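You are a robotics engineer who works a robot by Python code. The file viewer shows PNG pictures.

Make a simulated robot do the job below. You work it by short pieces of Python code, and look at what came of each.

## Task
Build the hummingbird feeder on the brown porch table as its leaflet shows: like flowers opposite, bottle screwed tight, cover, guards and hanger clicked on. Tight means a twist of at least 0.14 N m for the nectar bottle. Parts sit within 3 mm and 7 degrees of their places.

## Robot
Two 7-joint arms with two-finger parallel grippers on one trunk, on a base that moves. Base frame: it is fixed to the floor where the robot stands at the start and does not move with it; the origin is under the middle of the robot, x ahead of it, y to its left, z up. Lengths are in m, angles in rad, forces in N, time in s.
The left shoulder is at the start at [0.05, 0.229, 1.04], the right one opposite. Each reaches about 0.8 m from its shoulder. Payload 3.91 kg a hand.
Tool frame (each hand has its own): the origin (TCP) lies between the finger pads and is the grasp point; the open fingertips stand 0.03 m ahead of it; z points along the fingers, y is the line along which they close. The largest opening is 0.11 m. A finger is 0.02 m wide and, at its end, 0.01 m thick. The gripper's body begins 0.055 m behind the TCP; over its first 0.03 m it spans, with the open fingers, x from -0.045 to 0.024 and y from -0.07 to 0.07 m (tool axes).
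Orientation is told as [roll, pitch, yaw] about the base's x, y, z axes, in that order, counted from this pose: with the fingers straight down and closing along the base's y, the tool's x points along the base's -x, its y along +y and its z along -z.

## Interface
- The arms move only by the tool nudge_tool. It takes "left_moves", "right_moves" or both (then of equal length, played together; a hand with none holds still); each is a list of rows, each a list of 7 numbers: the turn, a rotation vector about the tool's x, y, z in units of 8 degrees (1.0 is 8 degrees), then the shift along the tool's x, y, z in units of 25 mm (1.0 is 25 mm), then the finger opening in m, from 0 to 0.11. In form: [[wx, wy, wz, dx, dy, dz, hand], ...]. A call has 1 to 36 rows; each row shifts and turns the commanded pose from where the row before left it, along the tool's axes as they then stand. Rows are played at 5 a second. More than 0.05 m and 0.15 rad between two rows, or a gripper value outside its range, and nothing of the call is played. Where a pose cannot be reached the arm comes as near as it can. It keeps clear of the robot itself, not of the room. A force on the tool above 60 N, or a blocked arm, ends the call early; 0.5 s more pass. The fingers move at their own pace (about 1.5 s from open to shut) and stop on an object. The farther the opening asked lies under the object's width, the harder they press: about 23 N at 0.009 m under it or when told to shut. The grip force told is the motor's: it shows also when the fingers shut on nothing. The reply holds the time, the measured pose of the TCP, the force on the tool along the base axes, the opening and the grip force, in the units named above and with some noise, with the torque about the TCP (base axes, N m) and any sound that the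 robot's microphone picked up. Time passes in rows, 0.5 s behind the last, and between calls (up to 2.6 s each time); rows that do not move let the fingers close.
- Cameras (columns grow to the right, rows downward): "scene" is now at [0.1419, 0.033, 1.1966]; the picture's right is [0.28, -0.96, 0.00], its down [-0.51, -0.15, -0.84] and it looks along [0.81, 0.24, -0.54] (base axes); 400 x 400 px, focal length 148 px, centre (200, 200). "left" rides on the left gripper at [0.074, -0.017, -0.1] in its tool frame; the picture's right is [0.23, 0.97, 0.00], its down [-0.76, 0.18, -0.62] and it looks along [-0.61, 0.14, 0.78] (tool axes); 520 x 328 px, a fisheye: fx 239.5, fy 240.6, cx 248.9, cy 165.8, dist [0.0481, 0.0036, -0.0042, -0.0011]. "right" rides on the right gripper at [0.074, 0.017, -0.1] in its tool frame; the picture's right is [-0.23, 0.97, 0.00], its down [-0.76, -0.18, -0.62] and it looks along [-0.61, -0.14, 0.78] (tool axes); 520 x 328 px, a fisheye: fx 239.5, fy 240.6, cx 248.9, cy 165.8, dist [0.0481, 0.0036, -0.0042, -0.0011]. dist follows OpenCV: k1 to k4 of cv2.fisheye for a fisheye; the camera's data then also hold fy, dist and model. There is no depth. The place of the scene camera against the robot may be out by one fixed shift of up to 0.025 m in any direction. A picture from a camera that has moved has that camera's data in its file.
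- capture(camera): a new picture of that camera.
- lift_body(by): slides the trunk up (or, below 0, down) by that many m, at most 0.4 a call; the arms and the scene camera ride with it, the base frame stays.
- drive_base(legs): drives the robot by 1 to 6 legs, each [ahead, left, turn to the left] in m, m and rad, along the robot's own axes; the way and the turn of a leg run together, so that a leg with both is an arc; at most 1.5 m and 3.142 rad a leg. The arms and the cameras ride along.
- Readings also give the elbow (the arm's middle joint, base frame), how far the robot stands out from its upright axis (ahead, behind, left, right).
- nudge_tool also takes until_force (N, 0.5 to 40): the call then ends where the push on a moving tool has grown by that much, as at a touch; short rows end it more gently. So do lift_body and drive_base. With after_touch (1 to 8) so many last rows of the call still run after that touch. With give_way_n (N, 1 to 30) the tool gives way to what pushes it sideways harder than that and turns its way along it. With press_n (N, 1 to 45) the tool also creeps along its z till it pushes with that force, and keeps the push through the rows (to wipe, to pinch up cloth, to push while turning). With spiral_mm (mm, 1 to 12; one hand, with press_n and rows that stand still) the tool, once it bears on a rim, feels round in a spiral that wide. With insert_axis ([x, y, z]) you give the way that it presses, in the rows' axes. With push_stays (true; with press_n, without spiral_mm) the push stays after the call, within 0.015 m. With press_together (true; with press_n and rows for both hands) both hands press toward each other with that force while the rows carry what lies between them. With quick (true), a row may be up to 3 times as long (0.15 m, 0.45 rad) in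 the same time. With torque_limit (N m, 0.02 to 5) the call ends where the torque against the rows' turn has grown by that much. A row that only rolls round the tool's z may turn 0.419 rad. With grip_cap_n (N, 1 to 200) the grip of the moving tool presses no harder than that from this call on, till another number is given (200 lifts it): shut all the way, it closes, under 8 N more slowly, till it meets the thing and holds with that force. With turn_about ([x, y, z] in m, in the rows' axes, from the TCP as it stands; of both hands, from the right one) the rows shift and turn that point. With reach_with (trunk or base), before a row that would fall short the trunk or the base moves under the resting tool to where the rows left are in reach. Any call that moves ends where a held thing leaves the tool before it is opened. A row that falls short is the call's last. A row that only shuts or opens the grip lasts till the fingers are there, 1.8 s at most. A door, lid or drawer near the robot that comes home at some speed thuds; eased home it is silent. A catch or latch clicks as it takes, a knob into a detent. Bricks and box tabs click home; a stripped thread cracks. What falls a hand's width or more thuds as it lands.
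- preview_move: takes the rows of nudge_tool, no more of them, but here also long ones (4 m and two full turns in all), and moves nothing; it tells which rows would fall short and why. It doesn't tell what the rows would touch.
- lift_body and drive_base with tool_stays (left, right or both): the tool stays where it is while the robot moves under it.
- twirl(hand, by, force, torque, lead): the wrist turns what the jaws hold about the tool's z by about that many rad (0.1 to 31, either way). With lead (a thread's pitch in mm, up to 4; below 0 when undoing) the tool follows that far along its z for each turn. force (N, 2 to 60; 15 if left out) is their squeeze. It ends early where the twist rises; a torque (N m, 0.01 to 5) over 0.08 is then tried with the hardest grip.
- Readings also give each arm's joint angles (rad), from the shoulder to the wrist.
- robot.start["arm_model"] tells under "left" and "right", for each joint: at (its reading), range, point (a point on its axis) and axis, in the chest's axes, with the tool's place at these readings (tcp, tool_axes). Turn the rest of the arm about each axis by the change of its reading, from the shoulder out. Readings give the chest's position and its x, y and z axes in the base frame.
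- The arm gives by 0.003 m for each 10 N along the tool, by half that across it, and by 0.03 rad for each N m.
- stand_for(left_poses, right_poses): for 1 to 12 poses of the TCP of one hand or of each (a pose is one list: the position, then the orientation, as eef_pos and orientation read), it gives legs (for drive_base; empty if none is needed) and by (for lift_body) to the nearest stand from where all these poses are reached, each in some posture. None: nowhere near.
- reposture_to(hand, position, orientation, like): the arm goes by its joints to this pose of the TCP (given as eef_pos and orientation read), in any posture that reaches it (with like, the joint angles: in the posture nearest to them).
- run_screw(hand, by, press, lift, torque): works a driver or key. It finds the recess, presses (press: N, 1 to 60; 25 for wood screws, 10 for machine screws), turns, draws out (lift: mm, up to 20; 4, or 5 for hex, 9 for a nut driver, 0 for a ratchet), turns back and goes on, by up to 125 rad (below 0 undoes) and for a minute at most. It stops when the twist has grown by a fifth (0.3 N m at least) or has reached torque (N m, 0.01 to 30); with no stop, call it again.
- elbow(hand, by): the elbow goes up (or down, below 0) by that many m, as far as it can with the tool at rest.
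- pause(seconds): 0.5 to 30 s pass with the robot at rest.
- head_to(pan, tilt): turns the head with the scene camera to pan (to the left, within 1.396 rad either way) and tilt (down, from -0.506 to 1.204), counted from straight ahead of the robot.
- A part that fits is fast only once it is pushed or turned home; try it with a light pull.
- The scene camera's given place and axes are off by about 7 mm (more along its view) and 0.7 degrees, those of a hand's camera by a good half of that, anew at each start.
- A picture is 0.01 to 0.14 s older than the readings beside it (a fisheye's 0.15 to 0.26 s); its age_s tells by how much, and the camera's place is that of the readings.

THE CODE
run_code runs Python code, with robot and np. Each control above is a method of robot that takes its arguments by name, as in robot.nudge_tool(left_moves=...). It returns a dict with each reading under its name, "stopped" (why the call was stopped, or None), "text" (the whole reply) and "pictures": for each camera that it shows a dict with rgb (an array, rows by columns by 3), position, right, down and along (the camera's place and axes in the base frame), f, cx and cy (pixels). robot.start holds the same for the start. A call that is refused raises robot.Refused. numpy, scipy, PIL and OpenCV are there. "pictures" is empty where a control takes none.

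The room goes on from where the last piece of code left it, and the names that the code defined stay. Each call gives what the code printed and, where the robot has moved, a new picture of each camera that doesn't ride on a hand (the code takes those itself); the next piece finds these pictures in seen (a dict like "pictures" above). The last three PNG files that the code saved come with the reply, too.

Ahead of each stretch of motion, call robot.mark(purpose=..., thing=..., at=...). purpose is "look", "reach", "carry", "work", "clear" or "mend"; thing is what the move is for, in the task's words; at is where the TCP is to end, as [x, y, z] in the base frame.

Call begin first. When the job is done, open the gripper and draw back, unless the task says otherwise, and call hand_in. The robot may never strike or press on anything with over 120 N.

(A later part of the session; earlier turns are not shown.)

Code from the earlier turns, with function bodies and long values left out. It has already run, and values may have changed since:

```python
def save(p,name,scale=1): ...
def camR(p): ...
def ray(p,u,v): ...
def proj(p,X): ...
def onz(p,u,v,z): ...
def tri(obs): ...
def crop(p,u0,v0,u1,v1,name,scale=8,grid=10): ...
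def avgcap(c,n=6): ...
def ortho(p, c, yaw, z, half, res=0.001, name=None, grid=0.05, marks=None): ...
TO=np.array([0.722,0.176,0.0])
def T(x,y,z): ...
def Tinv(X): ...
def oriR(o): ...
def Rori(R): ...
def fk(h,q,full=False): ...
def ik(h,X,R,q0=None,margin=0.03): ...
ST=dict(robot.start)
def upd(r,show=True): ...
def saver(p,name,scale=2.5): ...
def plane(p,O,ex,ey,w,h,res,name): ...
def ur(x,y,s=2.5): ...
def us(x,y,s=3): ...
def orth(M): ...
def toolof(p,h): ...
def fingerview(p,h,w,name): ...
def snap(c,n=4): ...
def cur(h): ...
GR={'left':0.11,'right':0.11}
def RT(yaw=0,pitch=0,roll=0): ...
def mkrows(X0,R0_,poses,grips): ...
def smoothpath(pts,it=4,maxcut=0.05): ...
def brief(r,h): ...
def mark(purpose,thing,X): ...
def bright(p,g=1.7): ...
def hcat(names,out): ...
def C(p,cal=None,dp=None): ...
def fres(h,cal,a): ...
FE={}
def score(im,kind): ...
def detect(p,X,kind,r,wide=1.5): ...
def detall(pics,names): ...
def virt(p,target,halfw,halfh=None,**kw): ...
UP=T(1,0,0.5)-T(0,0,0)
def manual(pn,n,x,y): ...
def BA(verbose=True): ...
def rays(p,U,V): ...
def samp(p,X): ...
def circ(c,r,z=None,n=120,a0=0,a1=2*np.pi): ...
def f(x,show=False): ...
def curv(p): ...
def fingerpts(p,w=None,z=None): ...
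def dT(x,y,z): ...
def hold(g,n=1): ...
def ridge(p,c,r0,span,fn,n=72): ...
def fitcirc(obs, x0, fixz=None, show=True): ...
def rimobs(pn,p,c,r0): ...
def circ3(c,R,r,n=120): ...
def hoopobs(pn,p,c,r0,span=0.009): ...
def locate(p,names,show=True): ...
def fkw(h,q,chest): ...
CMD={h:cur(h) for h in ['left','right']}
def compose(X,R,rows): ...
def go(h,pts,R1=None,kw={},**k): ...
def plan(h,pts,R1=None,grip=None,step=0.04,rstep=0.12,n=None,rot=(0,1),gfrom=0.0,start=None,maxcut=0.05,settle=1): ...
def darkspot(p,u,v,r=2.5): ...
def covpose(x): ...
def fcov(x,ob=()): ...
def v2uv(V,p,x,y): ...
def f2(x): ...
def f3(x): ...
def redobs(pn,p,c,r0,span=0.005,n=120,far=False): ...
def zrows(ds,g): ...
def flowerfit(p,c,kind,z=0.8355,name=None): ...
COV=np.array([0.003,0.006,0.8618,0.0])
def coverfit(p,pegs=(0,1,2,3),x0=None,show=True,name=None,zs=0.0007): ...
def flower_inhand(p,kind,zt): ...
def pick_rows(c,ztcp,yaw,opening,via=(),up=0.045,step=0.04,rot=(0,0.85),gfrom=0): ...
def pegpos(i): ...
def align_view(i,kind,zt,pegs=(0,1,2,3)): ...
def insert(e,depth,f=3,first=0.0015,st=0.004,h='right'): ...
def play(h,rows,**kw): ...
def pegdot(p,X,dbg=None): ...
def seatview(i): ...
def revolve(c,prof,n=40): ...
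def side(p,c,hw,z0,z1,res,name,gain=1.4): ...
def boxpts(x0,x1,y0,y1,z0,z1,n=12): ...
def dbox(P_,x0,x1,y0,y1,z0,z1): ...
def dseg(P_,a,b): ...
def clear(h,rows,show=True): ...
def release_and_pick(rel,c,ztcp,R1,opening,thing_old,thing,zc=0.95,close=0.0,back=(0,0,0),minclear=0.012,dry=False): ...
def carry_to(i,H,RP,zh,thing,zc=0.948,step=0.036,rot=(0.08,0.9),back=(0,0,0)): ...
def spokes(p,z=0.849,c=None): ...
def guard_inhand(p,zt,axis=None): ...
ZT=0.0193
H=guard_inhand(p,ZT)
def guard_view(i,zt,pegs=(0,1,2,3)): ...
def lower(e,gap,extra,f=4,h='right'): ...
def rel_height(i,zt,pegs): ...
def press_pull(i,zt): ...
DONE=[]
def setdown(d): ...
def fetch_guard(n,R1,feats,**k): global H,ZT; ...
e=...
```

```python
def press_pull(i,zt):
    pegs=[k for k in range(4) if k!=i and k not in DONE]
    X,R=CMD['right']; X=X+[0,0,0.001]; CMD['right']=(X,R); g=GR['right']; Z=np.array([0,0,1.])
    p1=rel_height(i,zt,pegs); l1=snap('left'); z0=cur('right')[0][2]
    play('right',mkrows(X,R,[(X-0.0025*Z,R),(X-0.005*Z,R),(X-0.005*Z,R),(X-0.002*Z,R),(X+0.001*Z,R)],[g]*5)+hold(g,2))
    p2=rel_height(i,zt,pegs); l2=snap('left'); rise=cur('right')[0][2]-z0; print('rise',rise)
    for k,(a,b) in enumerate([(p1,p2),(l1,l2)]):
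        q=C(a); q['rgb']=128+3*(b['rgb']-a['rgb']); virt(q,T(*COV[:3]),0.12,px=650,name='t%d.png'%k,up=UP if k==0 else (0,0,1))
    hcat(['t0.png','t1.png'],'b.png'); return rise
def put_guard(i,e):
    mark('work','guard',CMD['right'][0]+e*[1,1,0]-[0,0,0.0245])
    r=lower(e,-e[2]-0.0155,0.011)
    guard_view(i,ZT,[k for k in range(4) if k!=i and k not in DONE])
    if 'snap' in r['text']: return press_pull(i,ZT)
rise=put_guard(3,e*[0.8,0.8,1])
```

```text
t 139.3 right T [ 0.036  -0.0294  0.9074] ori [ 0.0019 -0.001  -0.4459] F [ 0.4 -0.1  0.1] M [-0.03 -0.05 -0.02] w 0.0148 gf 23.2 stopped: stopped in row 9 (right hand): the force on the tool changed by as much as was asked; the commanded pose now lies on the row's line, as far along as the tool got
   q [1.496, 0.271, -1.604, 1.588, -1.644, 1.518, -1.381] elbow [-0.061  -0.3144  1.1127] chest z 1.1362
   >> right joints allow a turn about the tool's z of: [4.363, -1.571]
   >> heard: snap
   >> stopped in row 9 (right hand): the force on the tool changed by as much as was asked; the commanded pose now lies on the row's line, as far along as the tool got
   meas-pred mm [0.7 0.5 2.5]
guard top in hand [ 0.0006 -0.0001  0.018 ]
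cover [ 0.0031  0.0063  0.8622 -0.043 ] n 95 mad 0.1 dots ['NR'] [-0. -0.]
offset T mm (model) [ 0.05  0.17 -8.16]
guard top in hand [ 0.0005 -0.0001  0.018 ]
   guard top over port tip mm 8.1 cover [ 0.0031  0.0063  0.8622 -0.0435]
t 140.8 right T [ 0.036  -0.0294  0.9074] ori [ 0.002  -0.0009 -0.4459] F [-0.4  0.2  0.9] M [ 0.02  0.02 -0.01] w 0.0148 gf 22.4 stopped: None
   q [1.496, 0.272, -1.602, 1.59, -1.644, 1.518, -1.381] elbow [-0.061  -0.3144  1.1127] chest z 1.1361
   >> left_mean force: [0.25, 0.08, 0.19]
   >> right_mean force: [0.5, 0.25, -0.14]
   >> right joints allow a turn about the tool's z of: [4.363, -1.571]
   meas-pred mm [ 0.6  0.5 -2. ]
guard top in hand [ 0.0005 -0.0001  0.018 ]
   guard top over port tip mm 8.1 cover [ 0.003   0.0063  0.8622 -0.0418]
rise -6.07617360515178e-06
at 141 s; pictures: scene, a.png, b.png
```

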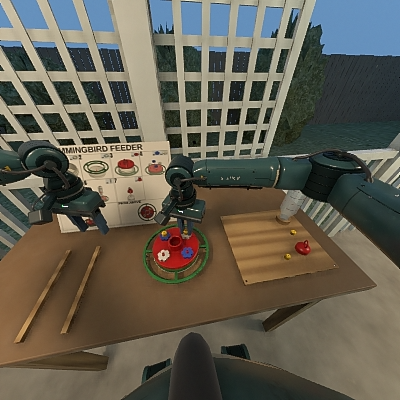

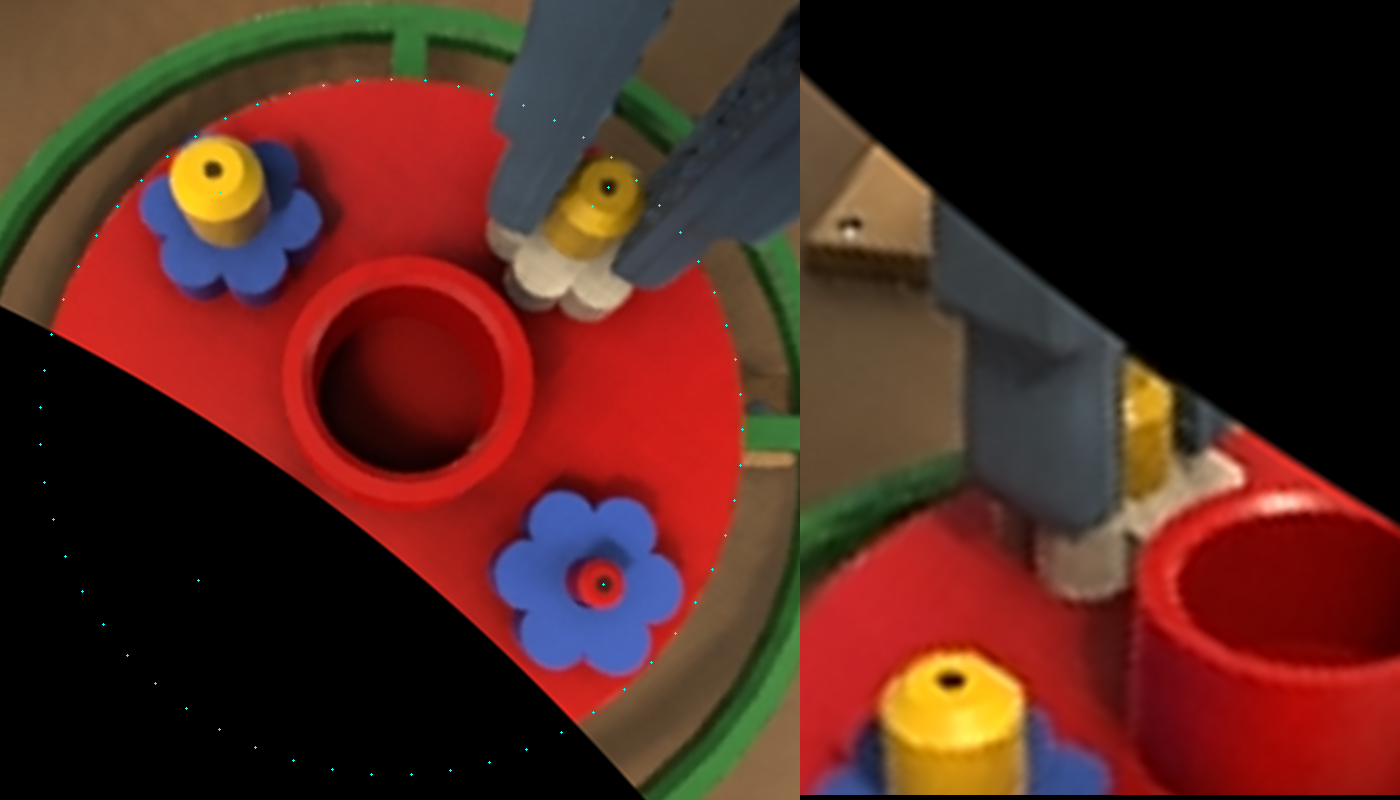

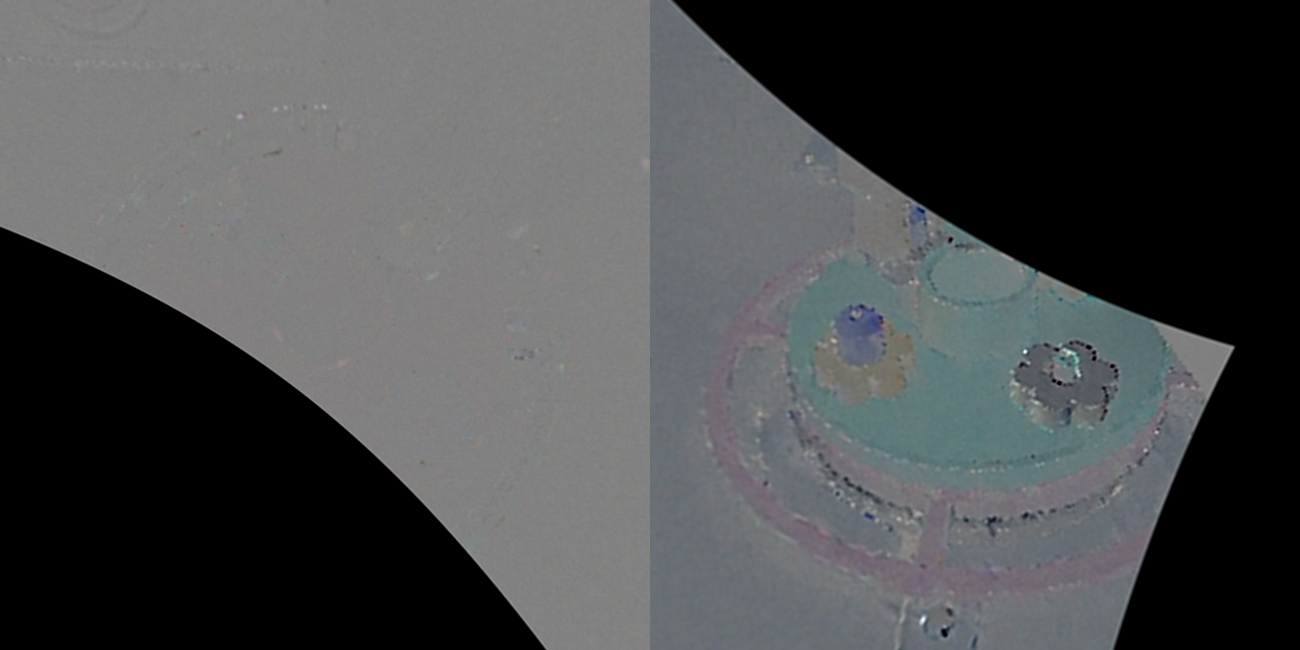

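```python
p1=snap('right'); l1=snap('left'); z0=cur('right')[0][2]
X,R=CMD['right']; play('right',mkrows(X,R,[(X+[0,0,0.002],R)],[0.0])+hold(0.0,2))
p2=rel_height(3,ZT,[1,2]); l2=snap('left'); rise=cur('right')[0][2]-z0; print(rise)
for k,(a,b) in enumerate([(p1,p2),(l1,l2)]):
    q=C(a); q['rgb']=128+3*(b['rgb']-a['rgb']); virt(q,T(*COV[:3]),0.12,px=650,name='t%d.png'%k,up=UP if k==0 else (0,0,1))
hcat(['t0.png','t1.png'],'b.png')
```

```text
t 141.5 right T [ 0.0348 -0.0305  0.9078] ori [ 0.0039 -0.0025 -0.4455] F [ 0.9  0.3 -2. ] M [-0.06 -0.09 -0.01] w 0.0148 gf 22.3 stopped: None
   q [1.497, 0.276, -1.602, 1.599, -1.646, 1.518, -1.375] elbow [-0.06   -0.3157  1.1154] chest z 1.1362
   >> left_mean force: [-0.2, 0.06, 0.23]
   >> right_mean force: [0.39, 0.69, -2.57]
   >> right joints allow a turn about the tool's z of: [4.363, -1.571]
   meas-pred mm [-0.6 -0.7 -3.5]
guard top in hand [ 0.0006 -0.0001  0.018 ]
   guard top over port tip mm 7.9 cover [ 0.0023  0.0057  0.8628 -0.0469]
0.0003975309043506847
at 142 s; pictures: scene, b.png
```

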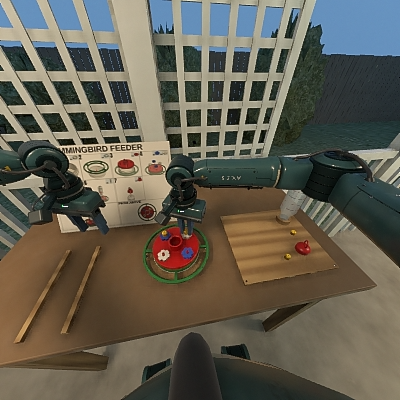

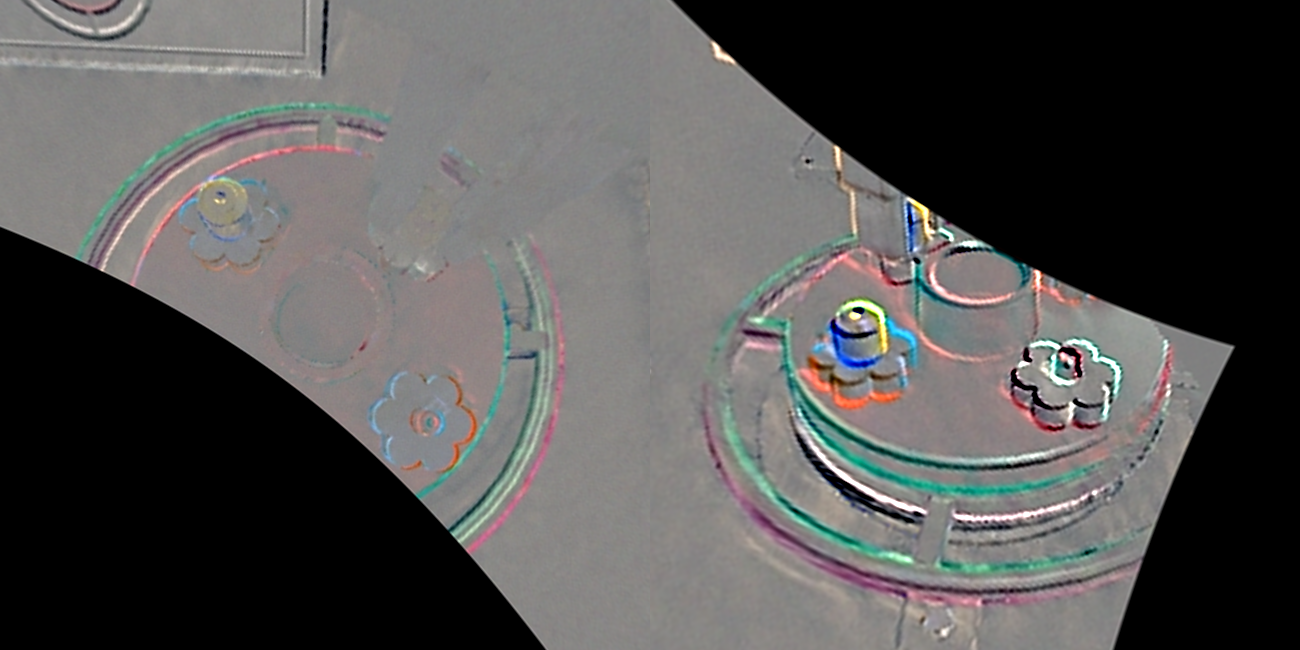

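```python
CMD['right']=(CMD['right'][0]-[0,0,0.0012],CMD['right'][1])
setdown(0.0025); DONE.append(3)
def press_pull(i,zt):
    pegs=[k for k in range(4) if k!=i and k not in DONE]
    X,R=CMD['right']; g=GR['right']; Z=np.array([0,0,1.])
    p1=rel_height(i,zt,pegs); l1=snap('left'); z0=cur('right')[0][2]
    play('right',mkrows(X,R,[(X-0.0025*Z,R),(X-0.005*Z,R),(X-0.005*Z,R),(X-0.001*Z,R),(X+0.0028*Z,R)],[g]*5)+hold(g,2))
    p2=rel_height(i,zt,pegs); l2=snap('left'); rise=cur('right')[0][2]-z0; print('rise',rise)
    for k,(a,b) in enumerate([(p1,p2),(l1,l2)]):
        q=C(a); q['rgb']=128+3*(b['rgb']-a['rgb']); virt(q,T(*COV[:3]),0.12,px=650,name='t%d.png'%k,up=UP if k==0 else (0,0,1))
    hcat(['t0.png','t1.png'],'b.png'); return rise
COV[:]=[0.0020,0.0055,0.862,-0.045]
if fetch_guard('g3',RT(-0.45),['g4']):
    r=carry_to(1,H,-0.45,0.9155+ZT,'guard',zc=0.958)
    if not r['stopped']: p,e,x=guard_view(1,ZT,(1,2))
```

```text
t 142.1 right T [ 0.0365 -0.03    0.9072] ori [ 0.0024 -0.0005 -0.445 ] F [0.9 0.  1.1] M [-0.05 -0.02 -0.08] w 0.0148 gf 23.0 stopped: None
   q [1.496, 0.272, -1.602, 1.59, -1.646, 1.518, -1.382] elbow [-0.0613 -0.3155  1.113 ] chest z 1.1362
   >> right joints allow a turn about the tool's z of: [4.363, -1.571]
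   meas-pred mm [ 1.2 -0.1 -0.2]
clearance {'bottle': (0.094, 'wrist', 16), 'hanger': (0.014, 'fingers', 12)} q end [ 1.38  1.34 -1.68  2.2  -1.78  1.36 -1.81]
t 142.7 right T [ 0.0364 -0.0299  0.9072] ori [ 0.0023 -0.0013 -0.445 ] F [0.5 0.3 0. ] M [0.02 0.03 0.02] w 0.0255 gf 0.1 stopped: None
   q [1.496, 0.272, -1.604, 1.59, -1.646, 1.518, -1.381] elbow [-0.0613 -0.3155  1.113 ] chest z 1.1362
   >> left_mean force: [-0.04, 0.17, 0.14]
   >> right_mean force: [0.31, -0.28, 0.58]
   >> right joints allow a turn about the tool's z of: [4.363, -1.571]
   meas-pred mm [ 1.  -0.  -0.1]
t 147.0 right T [-0.0762 -0.3342  0.8616] ori [ 0.0016 -0.0013 -0.445 ] F [ 0.3  0.4 -0.1] M [0.   0.01 0.03] w 0.0147 gf 22.9 stopped: None
   q [1.386, 1.346, -1.686, 2.21, -1.785, 1.358, -1.812] elbow [-0.2779 -0.5452  1.1174] chest z 1.136
   >> left_mean force: [0.16, -0.06, 0.1]
   >> right_mean force: [-0.1, -0.08, 0.01]
   >> right joints allow a turn about the tool's z of: [4.712, -1.222]
   meas-pred mm [-0.7 -1.   1.5]
no features
guard top in hand [-0.     -0.      0.0191]
clearance {'bottle': (0.093, 'body', 0), 'hanger': (0.014, 'fingers', 0)} q end [ 1.55  0.09 -1.59  1.66 -1.59  1.56 -1.13]
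t 151.3 right T [-0.0305  0.041   0.9351] ori [-0.0019 -0.0035 -0.4561] F [ 0.1  0.4 -0.5] M [-0.02 -0.03  0.  ] w 0.0147 gf 23.5 stopped: None
   q [1.538, 0.089, -1.576, 1.66, -1.606, 1.569, -1.121] elbow [-0.0531 -0.2593  1.1263] chest z 1.1365
   >> left_mean force: [-0.01, 0.2, -0.32]
   >> right_mean force: [0.38, 0.04, 0.01]
   >> right joints allow a turn about the tool's z of: [4.189, -1.745]
   meas-pred mm [-0.1 -0.   0.4]
guard top in hand [-0.0001 -0.      0.0191]
cover [ 0.0039  0.0052  0.862  -0.0617] n 137 mad 0.11 dots ['NL'] [-0.1  1. ]
offset T mm (model) [  2.49   0.33 -34.9 ]
direct 1 [  1.97   0.92 -34.9 ]
at 151 s; pictures: scene, c.png, a.png
```

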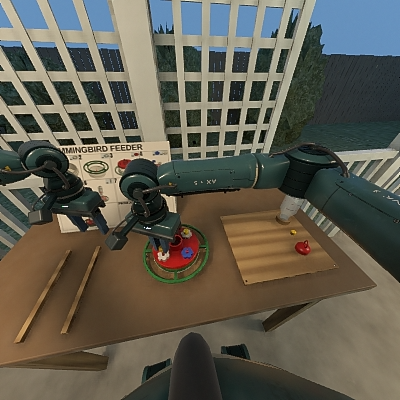

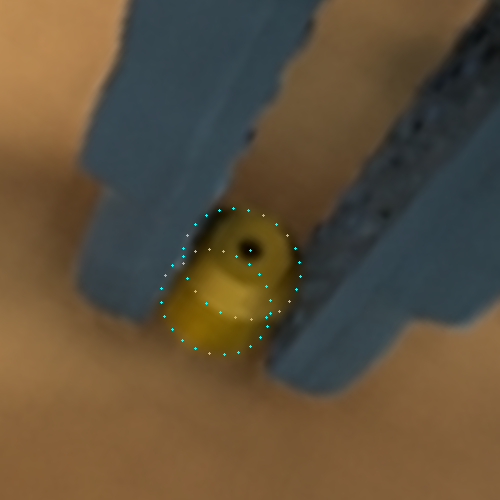

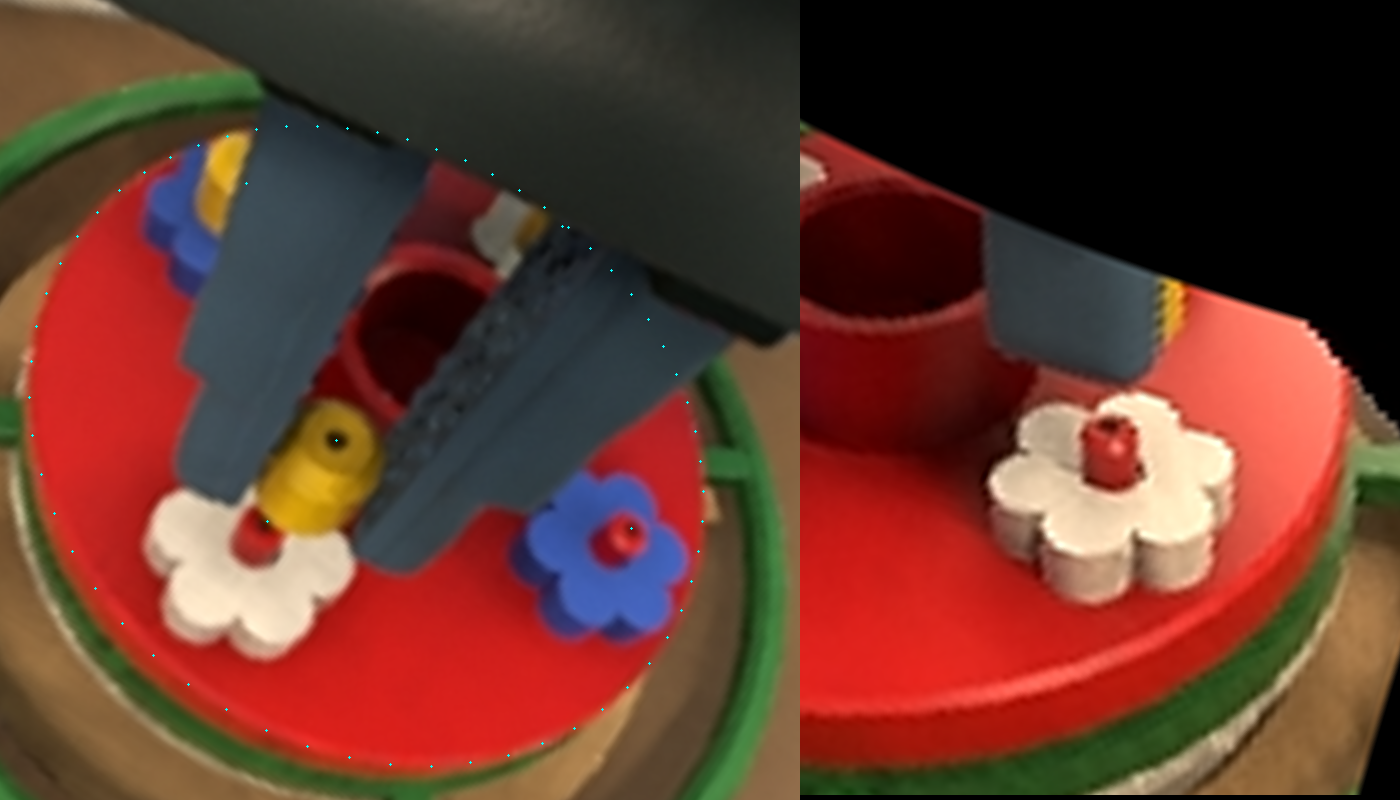

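```python
rise=put_guard(1,dT(0.0023,0.0004,0)+[0,0,e[2]])
```

```text
t 153.3 right T [-0.0275  0.0417  0.9133] ori [-0.0019 -0.0015 -0.4552] F [-0.9  0.7 -0.2] M [0.02 0.08 0.  ] w 0.0147 gf 22.9 stopped: stopped in row 8 (right hand): the force on the tool changed by as much as was asked; the commanded pose now lies on the row's line, as far along as the tool got
   q [1.504, 0.086, -1.606, 1.642, -1.639, 1.538, -1.133] elbow [-0.0543 -0.2594  1.1153] chest z 1.1365
   >> right joints allow a turn about the tool's z of: [4.189, -1.745]
   >> stopped in row 8 (right hand): the force on the tool changed by as much as was asked; the commanded pose now lies on the row's line, as far along as the tool got
   meas-pred mm [0.6 0.3 8.5]
guard top in hand [-0.0001 -0.      0.0191]
cover [ 0.0049  0.0049  0.8615 -0.045 ] n 123 mad 0.09 dots [] []
offset T mm (model) [ -0.08  -1.25 -13.65]
at 153 s; pictures: scene, a.png
```

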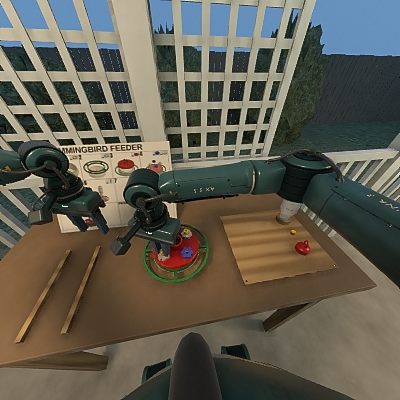

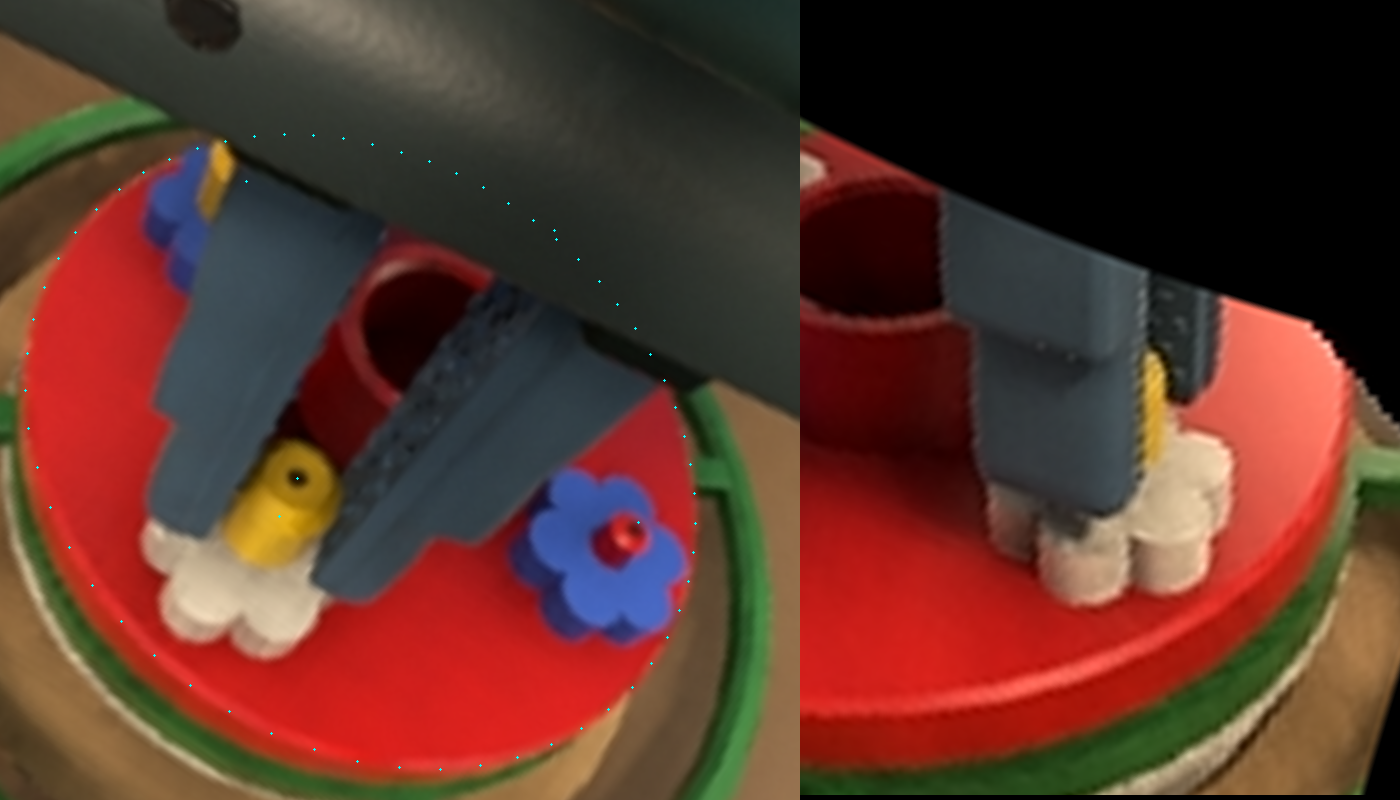

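```python
X,R=CMD['right']; e=dT(0.0002,-0.0012,0)
ps=[(X+e,R)]+[(X+e-[0,0,z],R) for z in [0.002,0.004,0.006,0.008,0.010]]
r=play('right',mkrows(X,R,ps,[0.0]*len(ps)),until_force=8)
guard_view(1,ZT,[2]);
```

```text
t 155.2 right T [-0.0287  0.0417  0.9092] ori [ 0.0003 -0.0006 -0.4562] F [-1.8  3.3  0. ] M [ 0.07  0.06 -0.02] w 0.0147 gf 23.0 stopped: stopped in row 6 (right hand): the force on the tool changed by as much as was asked; the commanded pose now lies on the row's line, as far along as the tool got
   q [1.497, 0.087, -1.613, 1.646, -1.648, 1.529, -1.131] elbow [-0.0565 -0.2544  1.1147] chest z 1.1364
   >> right joints allow a turn about the tool's z of: [4.189, -1.745]
   >> heard: snap
   >> stopped in row 6 (right hand): the force on the tool changed by as much as was asked; the commanded pose now lies on the row's line, as far along as the tool got
   meas-pred mm [-0.9  1.5  6. ]
guard top in hand [-0.0001 -0.      0.0191]
cover [ 0.0042  0.0046  0.8621 -0.045 ] n 126 mad 0.08 dots [] []
offset T mm (model) [ 0.49 -1.56 -9.  ]
at 155 s; pictures: scene, a.png
```

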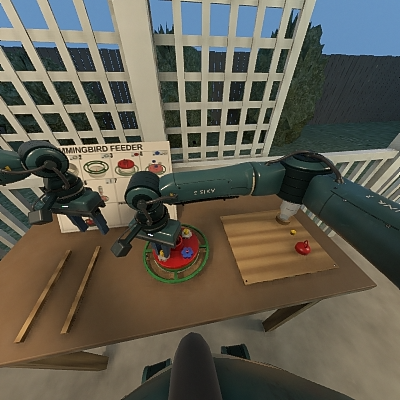

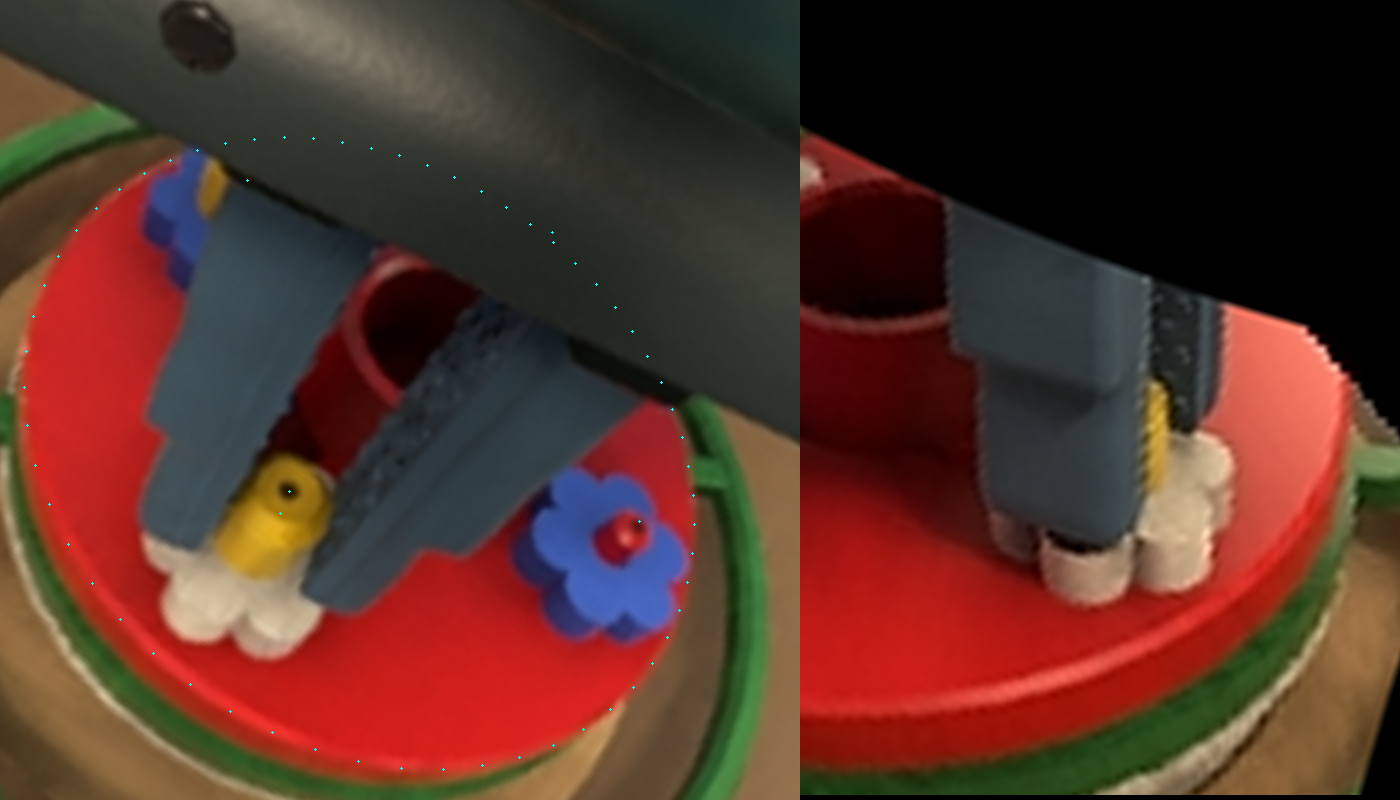

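```python
p1=snap('right'); l1=snap('left'); z0=cur('right')[0][2]
X,R=CMD['right']; play('right',mkrows(X,R,[(X+dT(-0.0006,0.0011,0.001),R),(X+dT(-0.0006,0.0011,0.003),R)],[0.0]*2)+hold(0.0,2))
p2=rel_height(1,ZT,[2]); l2=snap('left'); rise=cur('right')[0][2]-z0; print(rise)
for k,(a,b) in enumerate([(p1,p2),(l1,l2)]):
    q=C(a); q['rgb']=128+3*(b['rgb']-a['rgb']); virt(q,T(*COV[:3]),0.12,px=650,name='t%d.png'%k,up=UP if k==0 else (0,0,1))
hcat(['t0.png','t1.png'],'b.png')
for yaw,pitch in [(0,-0.3),(-0.3,-0.3),(-0.3,-0.38),(0,-0.38)]:
    R1=RT(yaw,pitch); g=np.r_[FE['g4']['X'][:2],0.8335]-R1@[0.002,0,0.0285]
    print(yaw,pitch,'tool z',Tinv(R1[:,2]+TO),'lowest finger corner',min((g+R1@[s,0,0.03])[2] for s in(-.01,.01)))
    try: release_and_pick(0.026,g,g[2],R1,0.026,'guard','guard',zc=0.958,back=dT(-0.015,0.005,0),dry=True)
    except AssertionError as ex: print('no',ex)
```

```text
t 156.1 right T [-0.0279  0.042   0.9124] ori [-0.002  -0.0011 -0.4558] F [-0.2  0.9 -1.7] M [0.07 0.06 0.01] w 0.0147 gf 22.9 stopped: None
   q [1.499, 0.086, -1.609, 1.641, -1.644, 1.532, -1.133] elbow [-0.0544 -0.2585  1.1139] chest z 1.1365
   >> left_mean force: [-0.53, 0.12, -0.08]
   >> right_mean force: [-0.85, 0.47, -1.23]
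   >> right joints allow a turn about the tool's z of: [4.189, -1.745]
   meas-pred mm [0.6 0.6 0.2]
guard top in hand [-0.0001 -0.      0.0191]
   guard top over port tip mm 9.8 cover [ 0.0047  0.0049  0.8645 -0.045 ]
0.0031625100290171293
0 -0.3 tool z [ 0.2955 -0.     -0.9553] lowest finger corner 0.8297028336130209
clearance {'bottle': (0.018, 'body', 20), 'hanger': (0.032, 'fingers', 20)} q end [ 1.42  1.45 -1.73  2.02 -1.92  1.06 -2.48]
-0.3 -0.3 tool z [ 0.2823 -0.0873 -0.9553] lowest finger corner 0.8297028336130209
clearance {'bottle': (0.015, 'body', 18), 'hanger': (0.034, 'fingers', 20)} q end [ 1.44  1.41 -1.75  2.04 -2.    1.15 -2.09]
-0.3 -0.38 tool z [ 0.3544 -0.1096 -0.9287] lowest finger corner 0.8291396392913314
clearance {'bottle': (0.023, 'body', 18), 'hanger': (0.03, 'body', 20)} q end [ 1.44  1.43 -1.78  2.1  -2.12  1.1  -2.02]
0 -0.38 tool z [ 0.3709 -0.     -0.9287] lowest finger corner 0.8291396392913314
clearance {'bottle': (0.025, 'body', 19), 'hanger': (0.029, 'body', 19)} q end [ 1.43  1.49 -1.77  2.07 -2.01  0.98 -2.42]
at 156 s; pictures: scene, b.png
```

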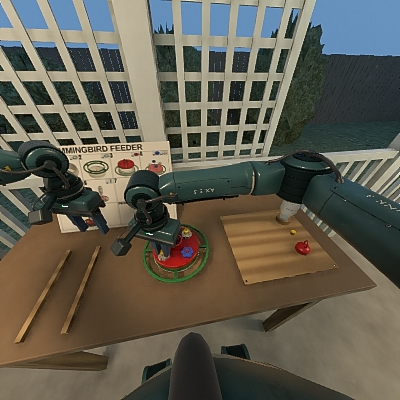

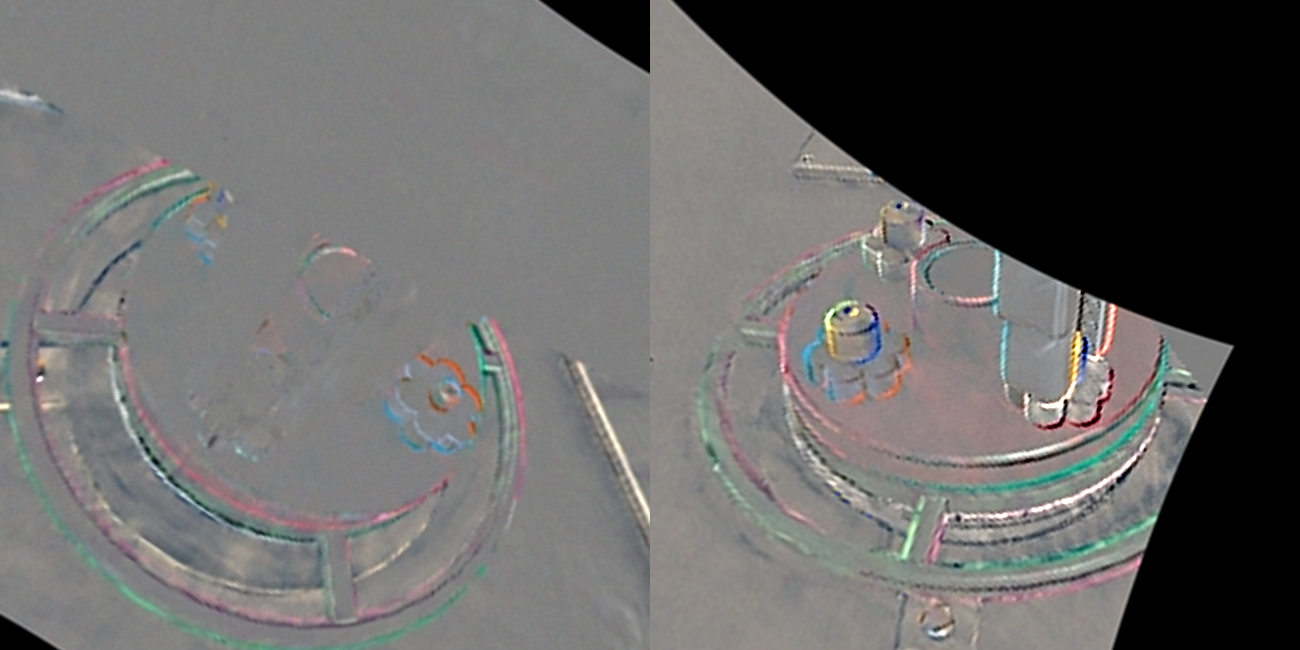

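```python
CMD['right']=(CMD['right'][0],RT(-0.4505,-0.001,0))
setdown(0.003); DONE.append(1)
CMD['right']=(CMD['right'][0],RT(-0.4505,-0.001,0))
R4g=RT(0,-0.35); g=np.r_[FE['g4']['X'][:2],0.8332]-R4g@[0.002,0,0.0285]
release_and_pick(0.026,g,g[2],R4g,0.026,'guard','guard',zc=0.96,back=dT(-0.015,0.005,0))
p=snap('right',6); RG4=p; X,R=C(p)['tool']
zt=(X[2]+CMD['right'][0][2])/2-0.8418
ZT=R.T@(np.r_[FE['g4']['X'][:2]-X[:2],-zt]); H=guard_inhand(p,ZT); G=X+R@H; print(Tinv(G),Tinv(FE['g4']['X'])); RGR=R.copy()
virt(bright(C(p),1.4),G,0.03,px=600,name='c.png',overlay=[G,circ(G-[0,0,0.0035],0.0075,n=24),circ(G-[0,0,0.0155],0.0075,n=24)],up=UP)
saver(p,'a.png',2)
```

```text
t 156.6 right T [-0.0285  0.0423  0.9096] ori [-0.0004 -0.0006 -0.453 ] F [-1.5  2.8  1.7] M [ 0.09  0.01 -0.02] w 0.0147 gf 22.9 stopped: None
   q [1.496, 0.087, -1.613, 1.648, -1.649, 1.529, -1.129] elbow [-0.0513 -0.2593  1.1127] chest z 1.1375
   >> right joints allow a turn about the tool's z of: [4.189, -1.745]
   meas-pred mm [-0.   0.9  0.4]
clearance {'bottle': (0.022, 'body', 20), 'hanger': (0.03, 'fingers', 19)} q end [ 1.42  1.47 -1.75  2.05 -1.97  1.01 -2.44]
t 157.2 right T [-0.0279  0.0408  0.9082] ori [-0.0008 -0.0003 -0.4536] F [-1.3 -0.1 -0.4] M [ 0.   -0.02  0.01] w 0.0257 gf 0.0 stopped: None
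   q [1.496, 0.087, -1.614, 1.642, -1.649, 1.527, -1.134] elbow [-0.0513 -0.2593  1.1127] chest z 1.1374
   >> left_mean force: [0.1, -0.01, -0.11]
   >> right_mean force: [-1.08, 0.46, 0.42]
   >> right joints allow a turn about the tool's z of: [4.189, -1.745]
   meas-pred mm [ 0.6 -0.7 -1.1]
t 162.3 right T [-0.0023 -0.4113  0.8606] ori [-0.0024 -0.3462  0.0028] F [-0.3 -0.5  0. ] M [0.   0.01 0.03] w 0.0146 gf 23.0 stopped: None
   q [1.335, 1.475, -1.66, 2.053, -1.974, 1.018, -2.454] elbow [-0.3164 -0.557   1.1239] chest z 1.1374
   >> left_mean force: [0.19, 0.32, 0.03]
   >> right_mean force: [-0.14, 0.01, -0.28]
   >> right joints allow a turn about the tool's z of: [5.411, -0.524]
   meas-pred mm [ 0.6 -0.9  0. ]
guard top in hand [-0.0021 -0.0001  0.0208]
[ 0.0067 -0.4115  0.8418] [ 0.0052 -0.4104  0.8339]
at 162 s; pictures: scene, c.png, a.png
```

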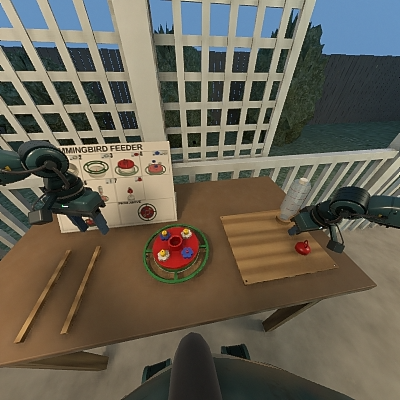

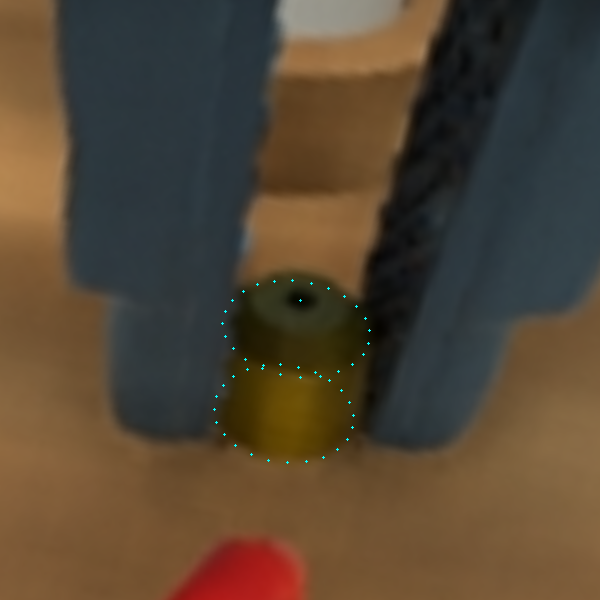

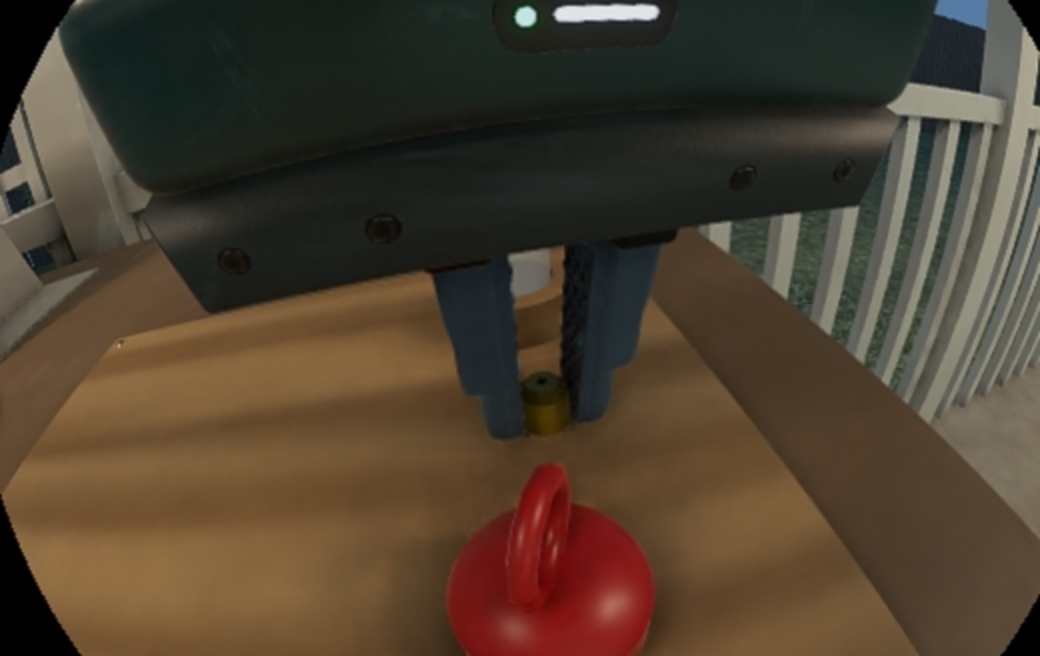

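```python
ZT=H+RGR.T@np.array([0,0,0.0005]); H=guard_inhand(RG4,ZT); ZT=H.copy()
SG4=snap('scene',8)
COV[:]=[0.0032,0.0050,0.862,-0.062]
RP=RT(0.4,-0.35)
r=carry_to(2,H,RP,0.881+0.0155+0.012-(RP@H)[2],'guard',zc=0.958,rot=(0.3,0.9),back=dT(-0.012,0.008,0))
if not r['stopped']: p,e,x=guard_view(2,ZT,(2,))
```

```text
guard top in hand [-0.0017 -0.0001  0.0201]
clearance {'bottle': (0.023, 'body', 0), 'hanger': (0.032, 'fingers', 0)} q end [ 1.47  0.4  -1.6   2.14 -2.02  1.48 -1.8 ]
t 166.6 right T [-0.0411 -0.0292  0.9269] ori [-0.0017 -0.349   0.3984] F [ 0.1 -0.6  0.2] M [0.04 0.02 0.  ] w 0.0146 gf 23.4 stopped: None
   q [1.52, 0.401, -1.641, 2.143, -2.002, 1.447, -1.77] elbow [-0.0726 -0.357   1.1195] chest z 1.1384
   >> left_mean force: [0.16, 0.41, -0.14]
   >> right_mean force: [-0.03, -0.1, -0.63]
   >> right joints allow a turn about the tool's z of: [5.061, -1.396]
   meas-pred mm [-0.5  0.9  0.1]
guard top in hand [-0.0018 -0.      0.0202]
cover [ 0.0046  0.0065  0.863  -0.0576] n 112 mad 0.17 dots ['NR'] [0.2 0.3]
offset T mm (model) [  1.86   0.51 -26.54]
direct 1 [  1.51   0.35 -26.54]
at 167 s; pictures: scene, a.png
```

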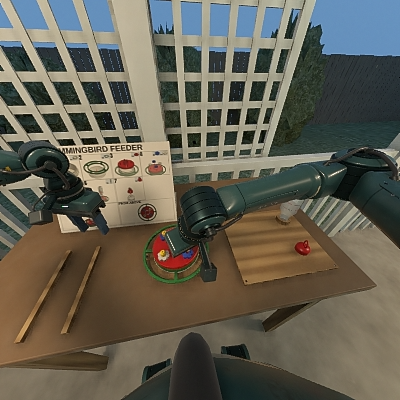

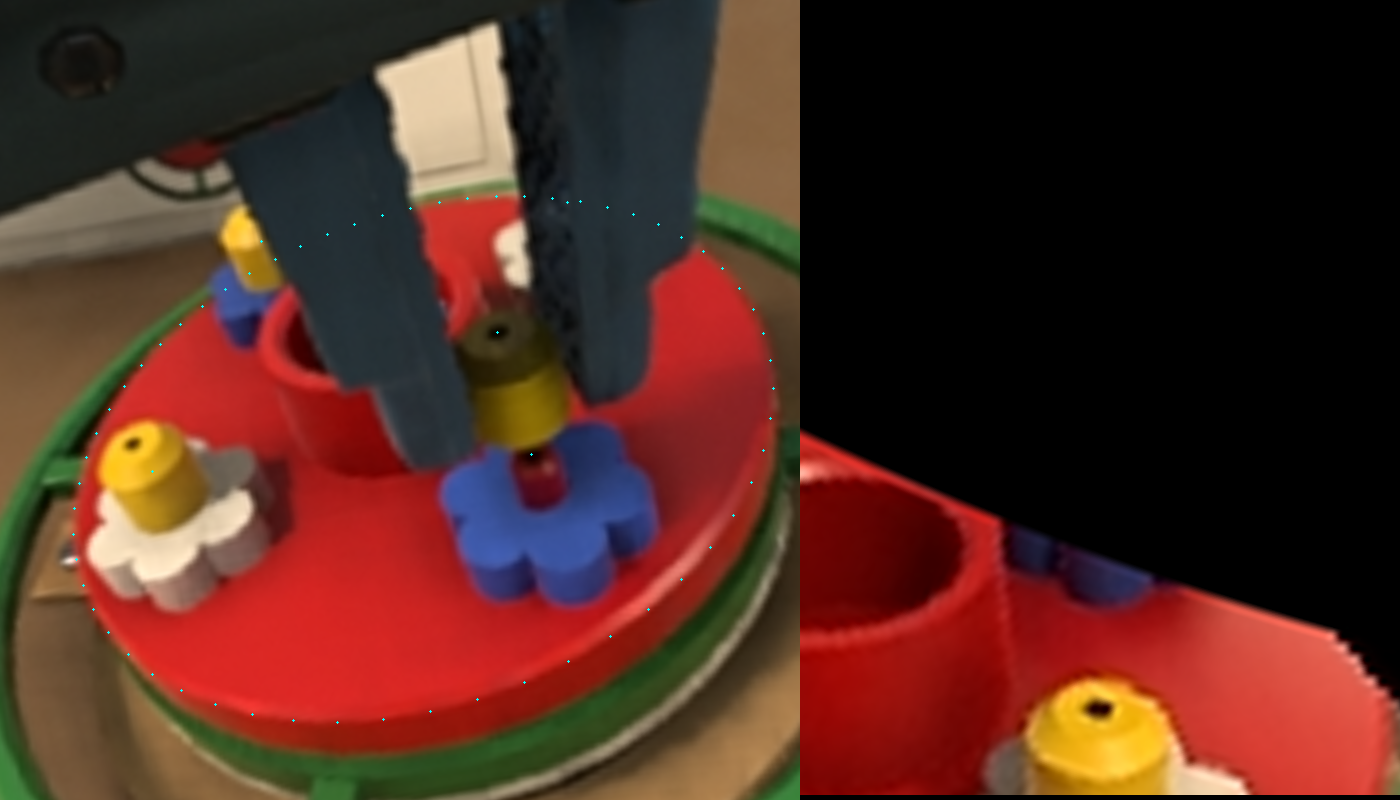

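```python
e2=dT(0.0014,0.0003,0)+[0,0,e[2]]
mark('work','guard',CMD['right'][0]+e2*[1,1,0]-[0,0,0.018])
r=lower(e2,-e2[2]-0.0155,0.012,f=6)
guard_view(2,ZT,[])
if 'snap' in r['text']: rise=press_pull(2,ZT)
```

```text
t 168.4 right T [-0.0386 -0.0303  0.9129] ori [-0.0026 -0.3457  0.4001] F [ 0.4  0.5 -1.9] M [0.01 0.12 0.06] w 0.0146 gf 22.9 stopped: stopped in row 6 (right hand): the force on the tool changed by as much as was asked; the commanded pose now lies on the row's line, as far along as the tool got
   q [1.496, 0.4, -1.665, 2.128, -2.033, 1.428, -1.773] elbow [-0.0751 -0.3507  1.1149] chest z 1.1383
   >> right joints allow a turn about the tool's z of: [5.236, -1.396]
   >> heard: snap
   >> stopped in row 6 (right hand): the force on the tool changed by as much as was asked; the commanded pose now lies on the row's line, as far along as the tool got
   meas-pred mm [ 0.6 -0.7 10.1]
guard top in hand [-0.0018 -0.      0.0201]
cover [ 0.0053  0.006   0.8648 -0.062 ] n 59 mad 0.11 dots [] []
offset T mm (model) [ -0.01   1.36 -10.7 ]
guard top in hand [-0.0018 -0.      0.0201]
   guard top over port tip mm 10.6 cover [ 0.0051  0.006   0.8649 -0.062 ]
t 169.9 right T [-0.0389 -0.0297  0.9155] ori [-0.0023 -0.3459  0.3983] F [-1.   0.3 -1.1] M [-0.04  0.06 -0.03] w 0.0146 gf 22.7 stopped: None
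   q [1.501, 0.398, -1.66, 2.131, -2.026, 1.433, -1.772] elbow [-0.0743 -0.3536  1.115 ] chest z 1.1383
   >> left_mean force: [-0.2, -0.05, -0.06]
   >> right_mean force: [0.02, 0.45, -2.13]
   >> right joints allow a turn about the tool's z of: [5.236, -1.396]
   meas-pred mm [ 0.3  0.  -0.1]
guard top in hand [-0.0018 -0.      0.0201]
   guard top over port tip mm 14.4 cover [ 0.0042  0.0062  0.8638 -0.062 ]
rise 0.0026506711630642776
at 170 s; pictures: scene, a.png, b.png
```

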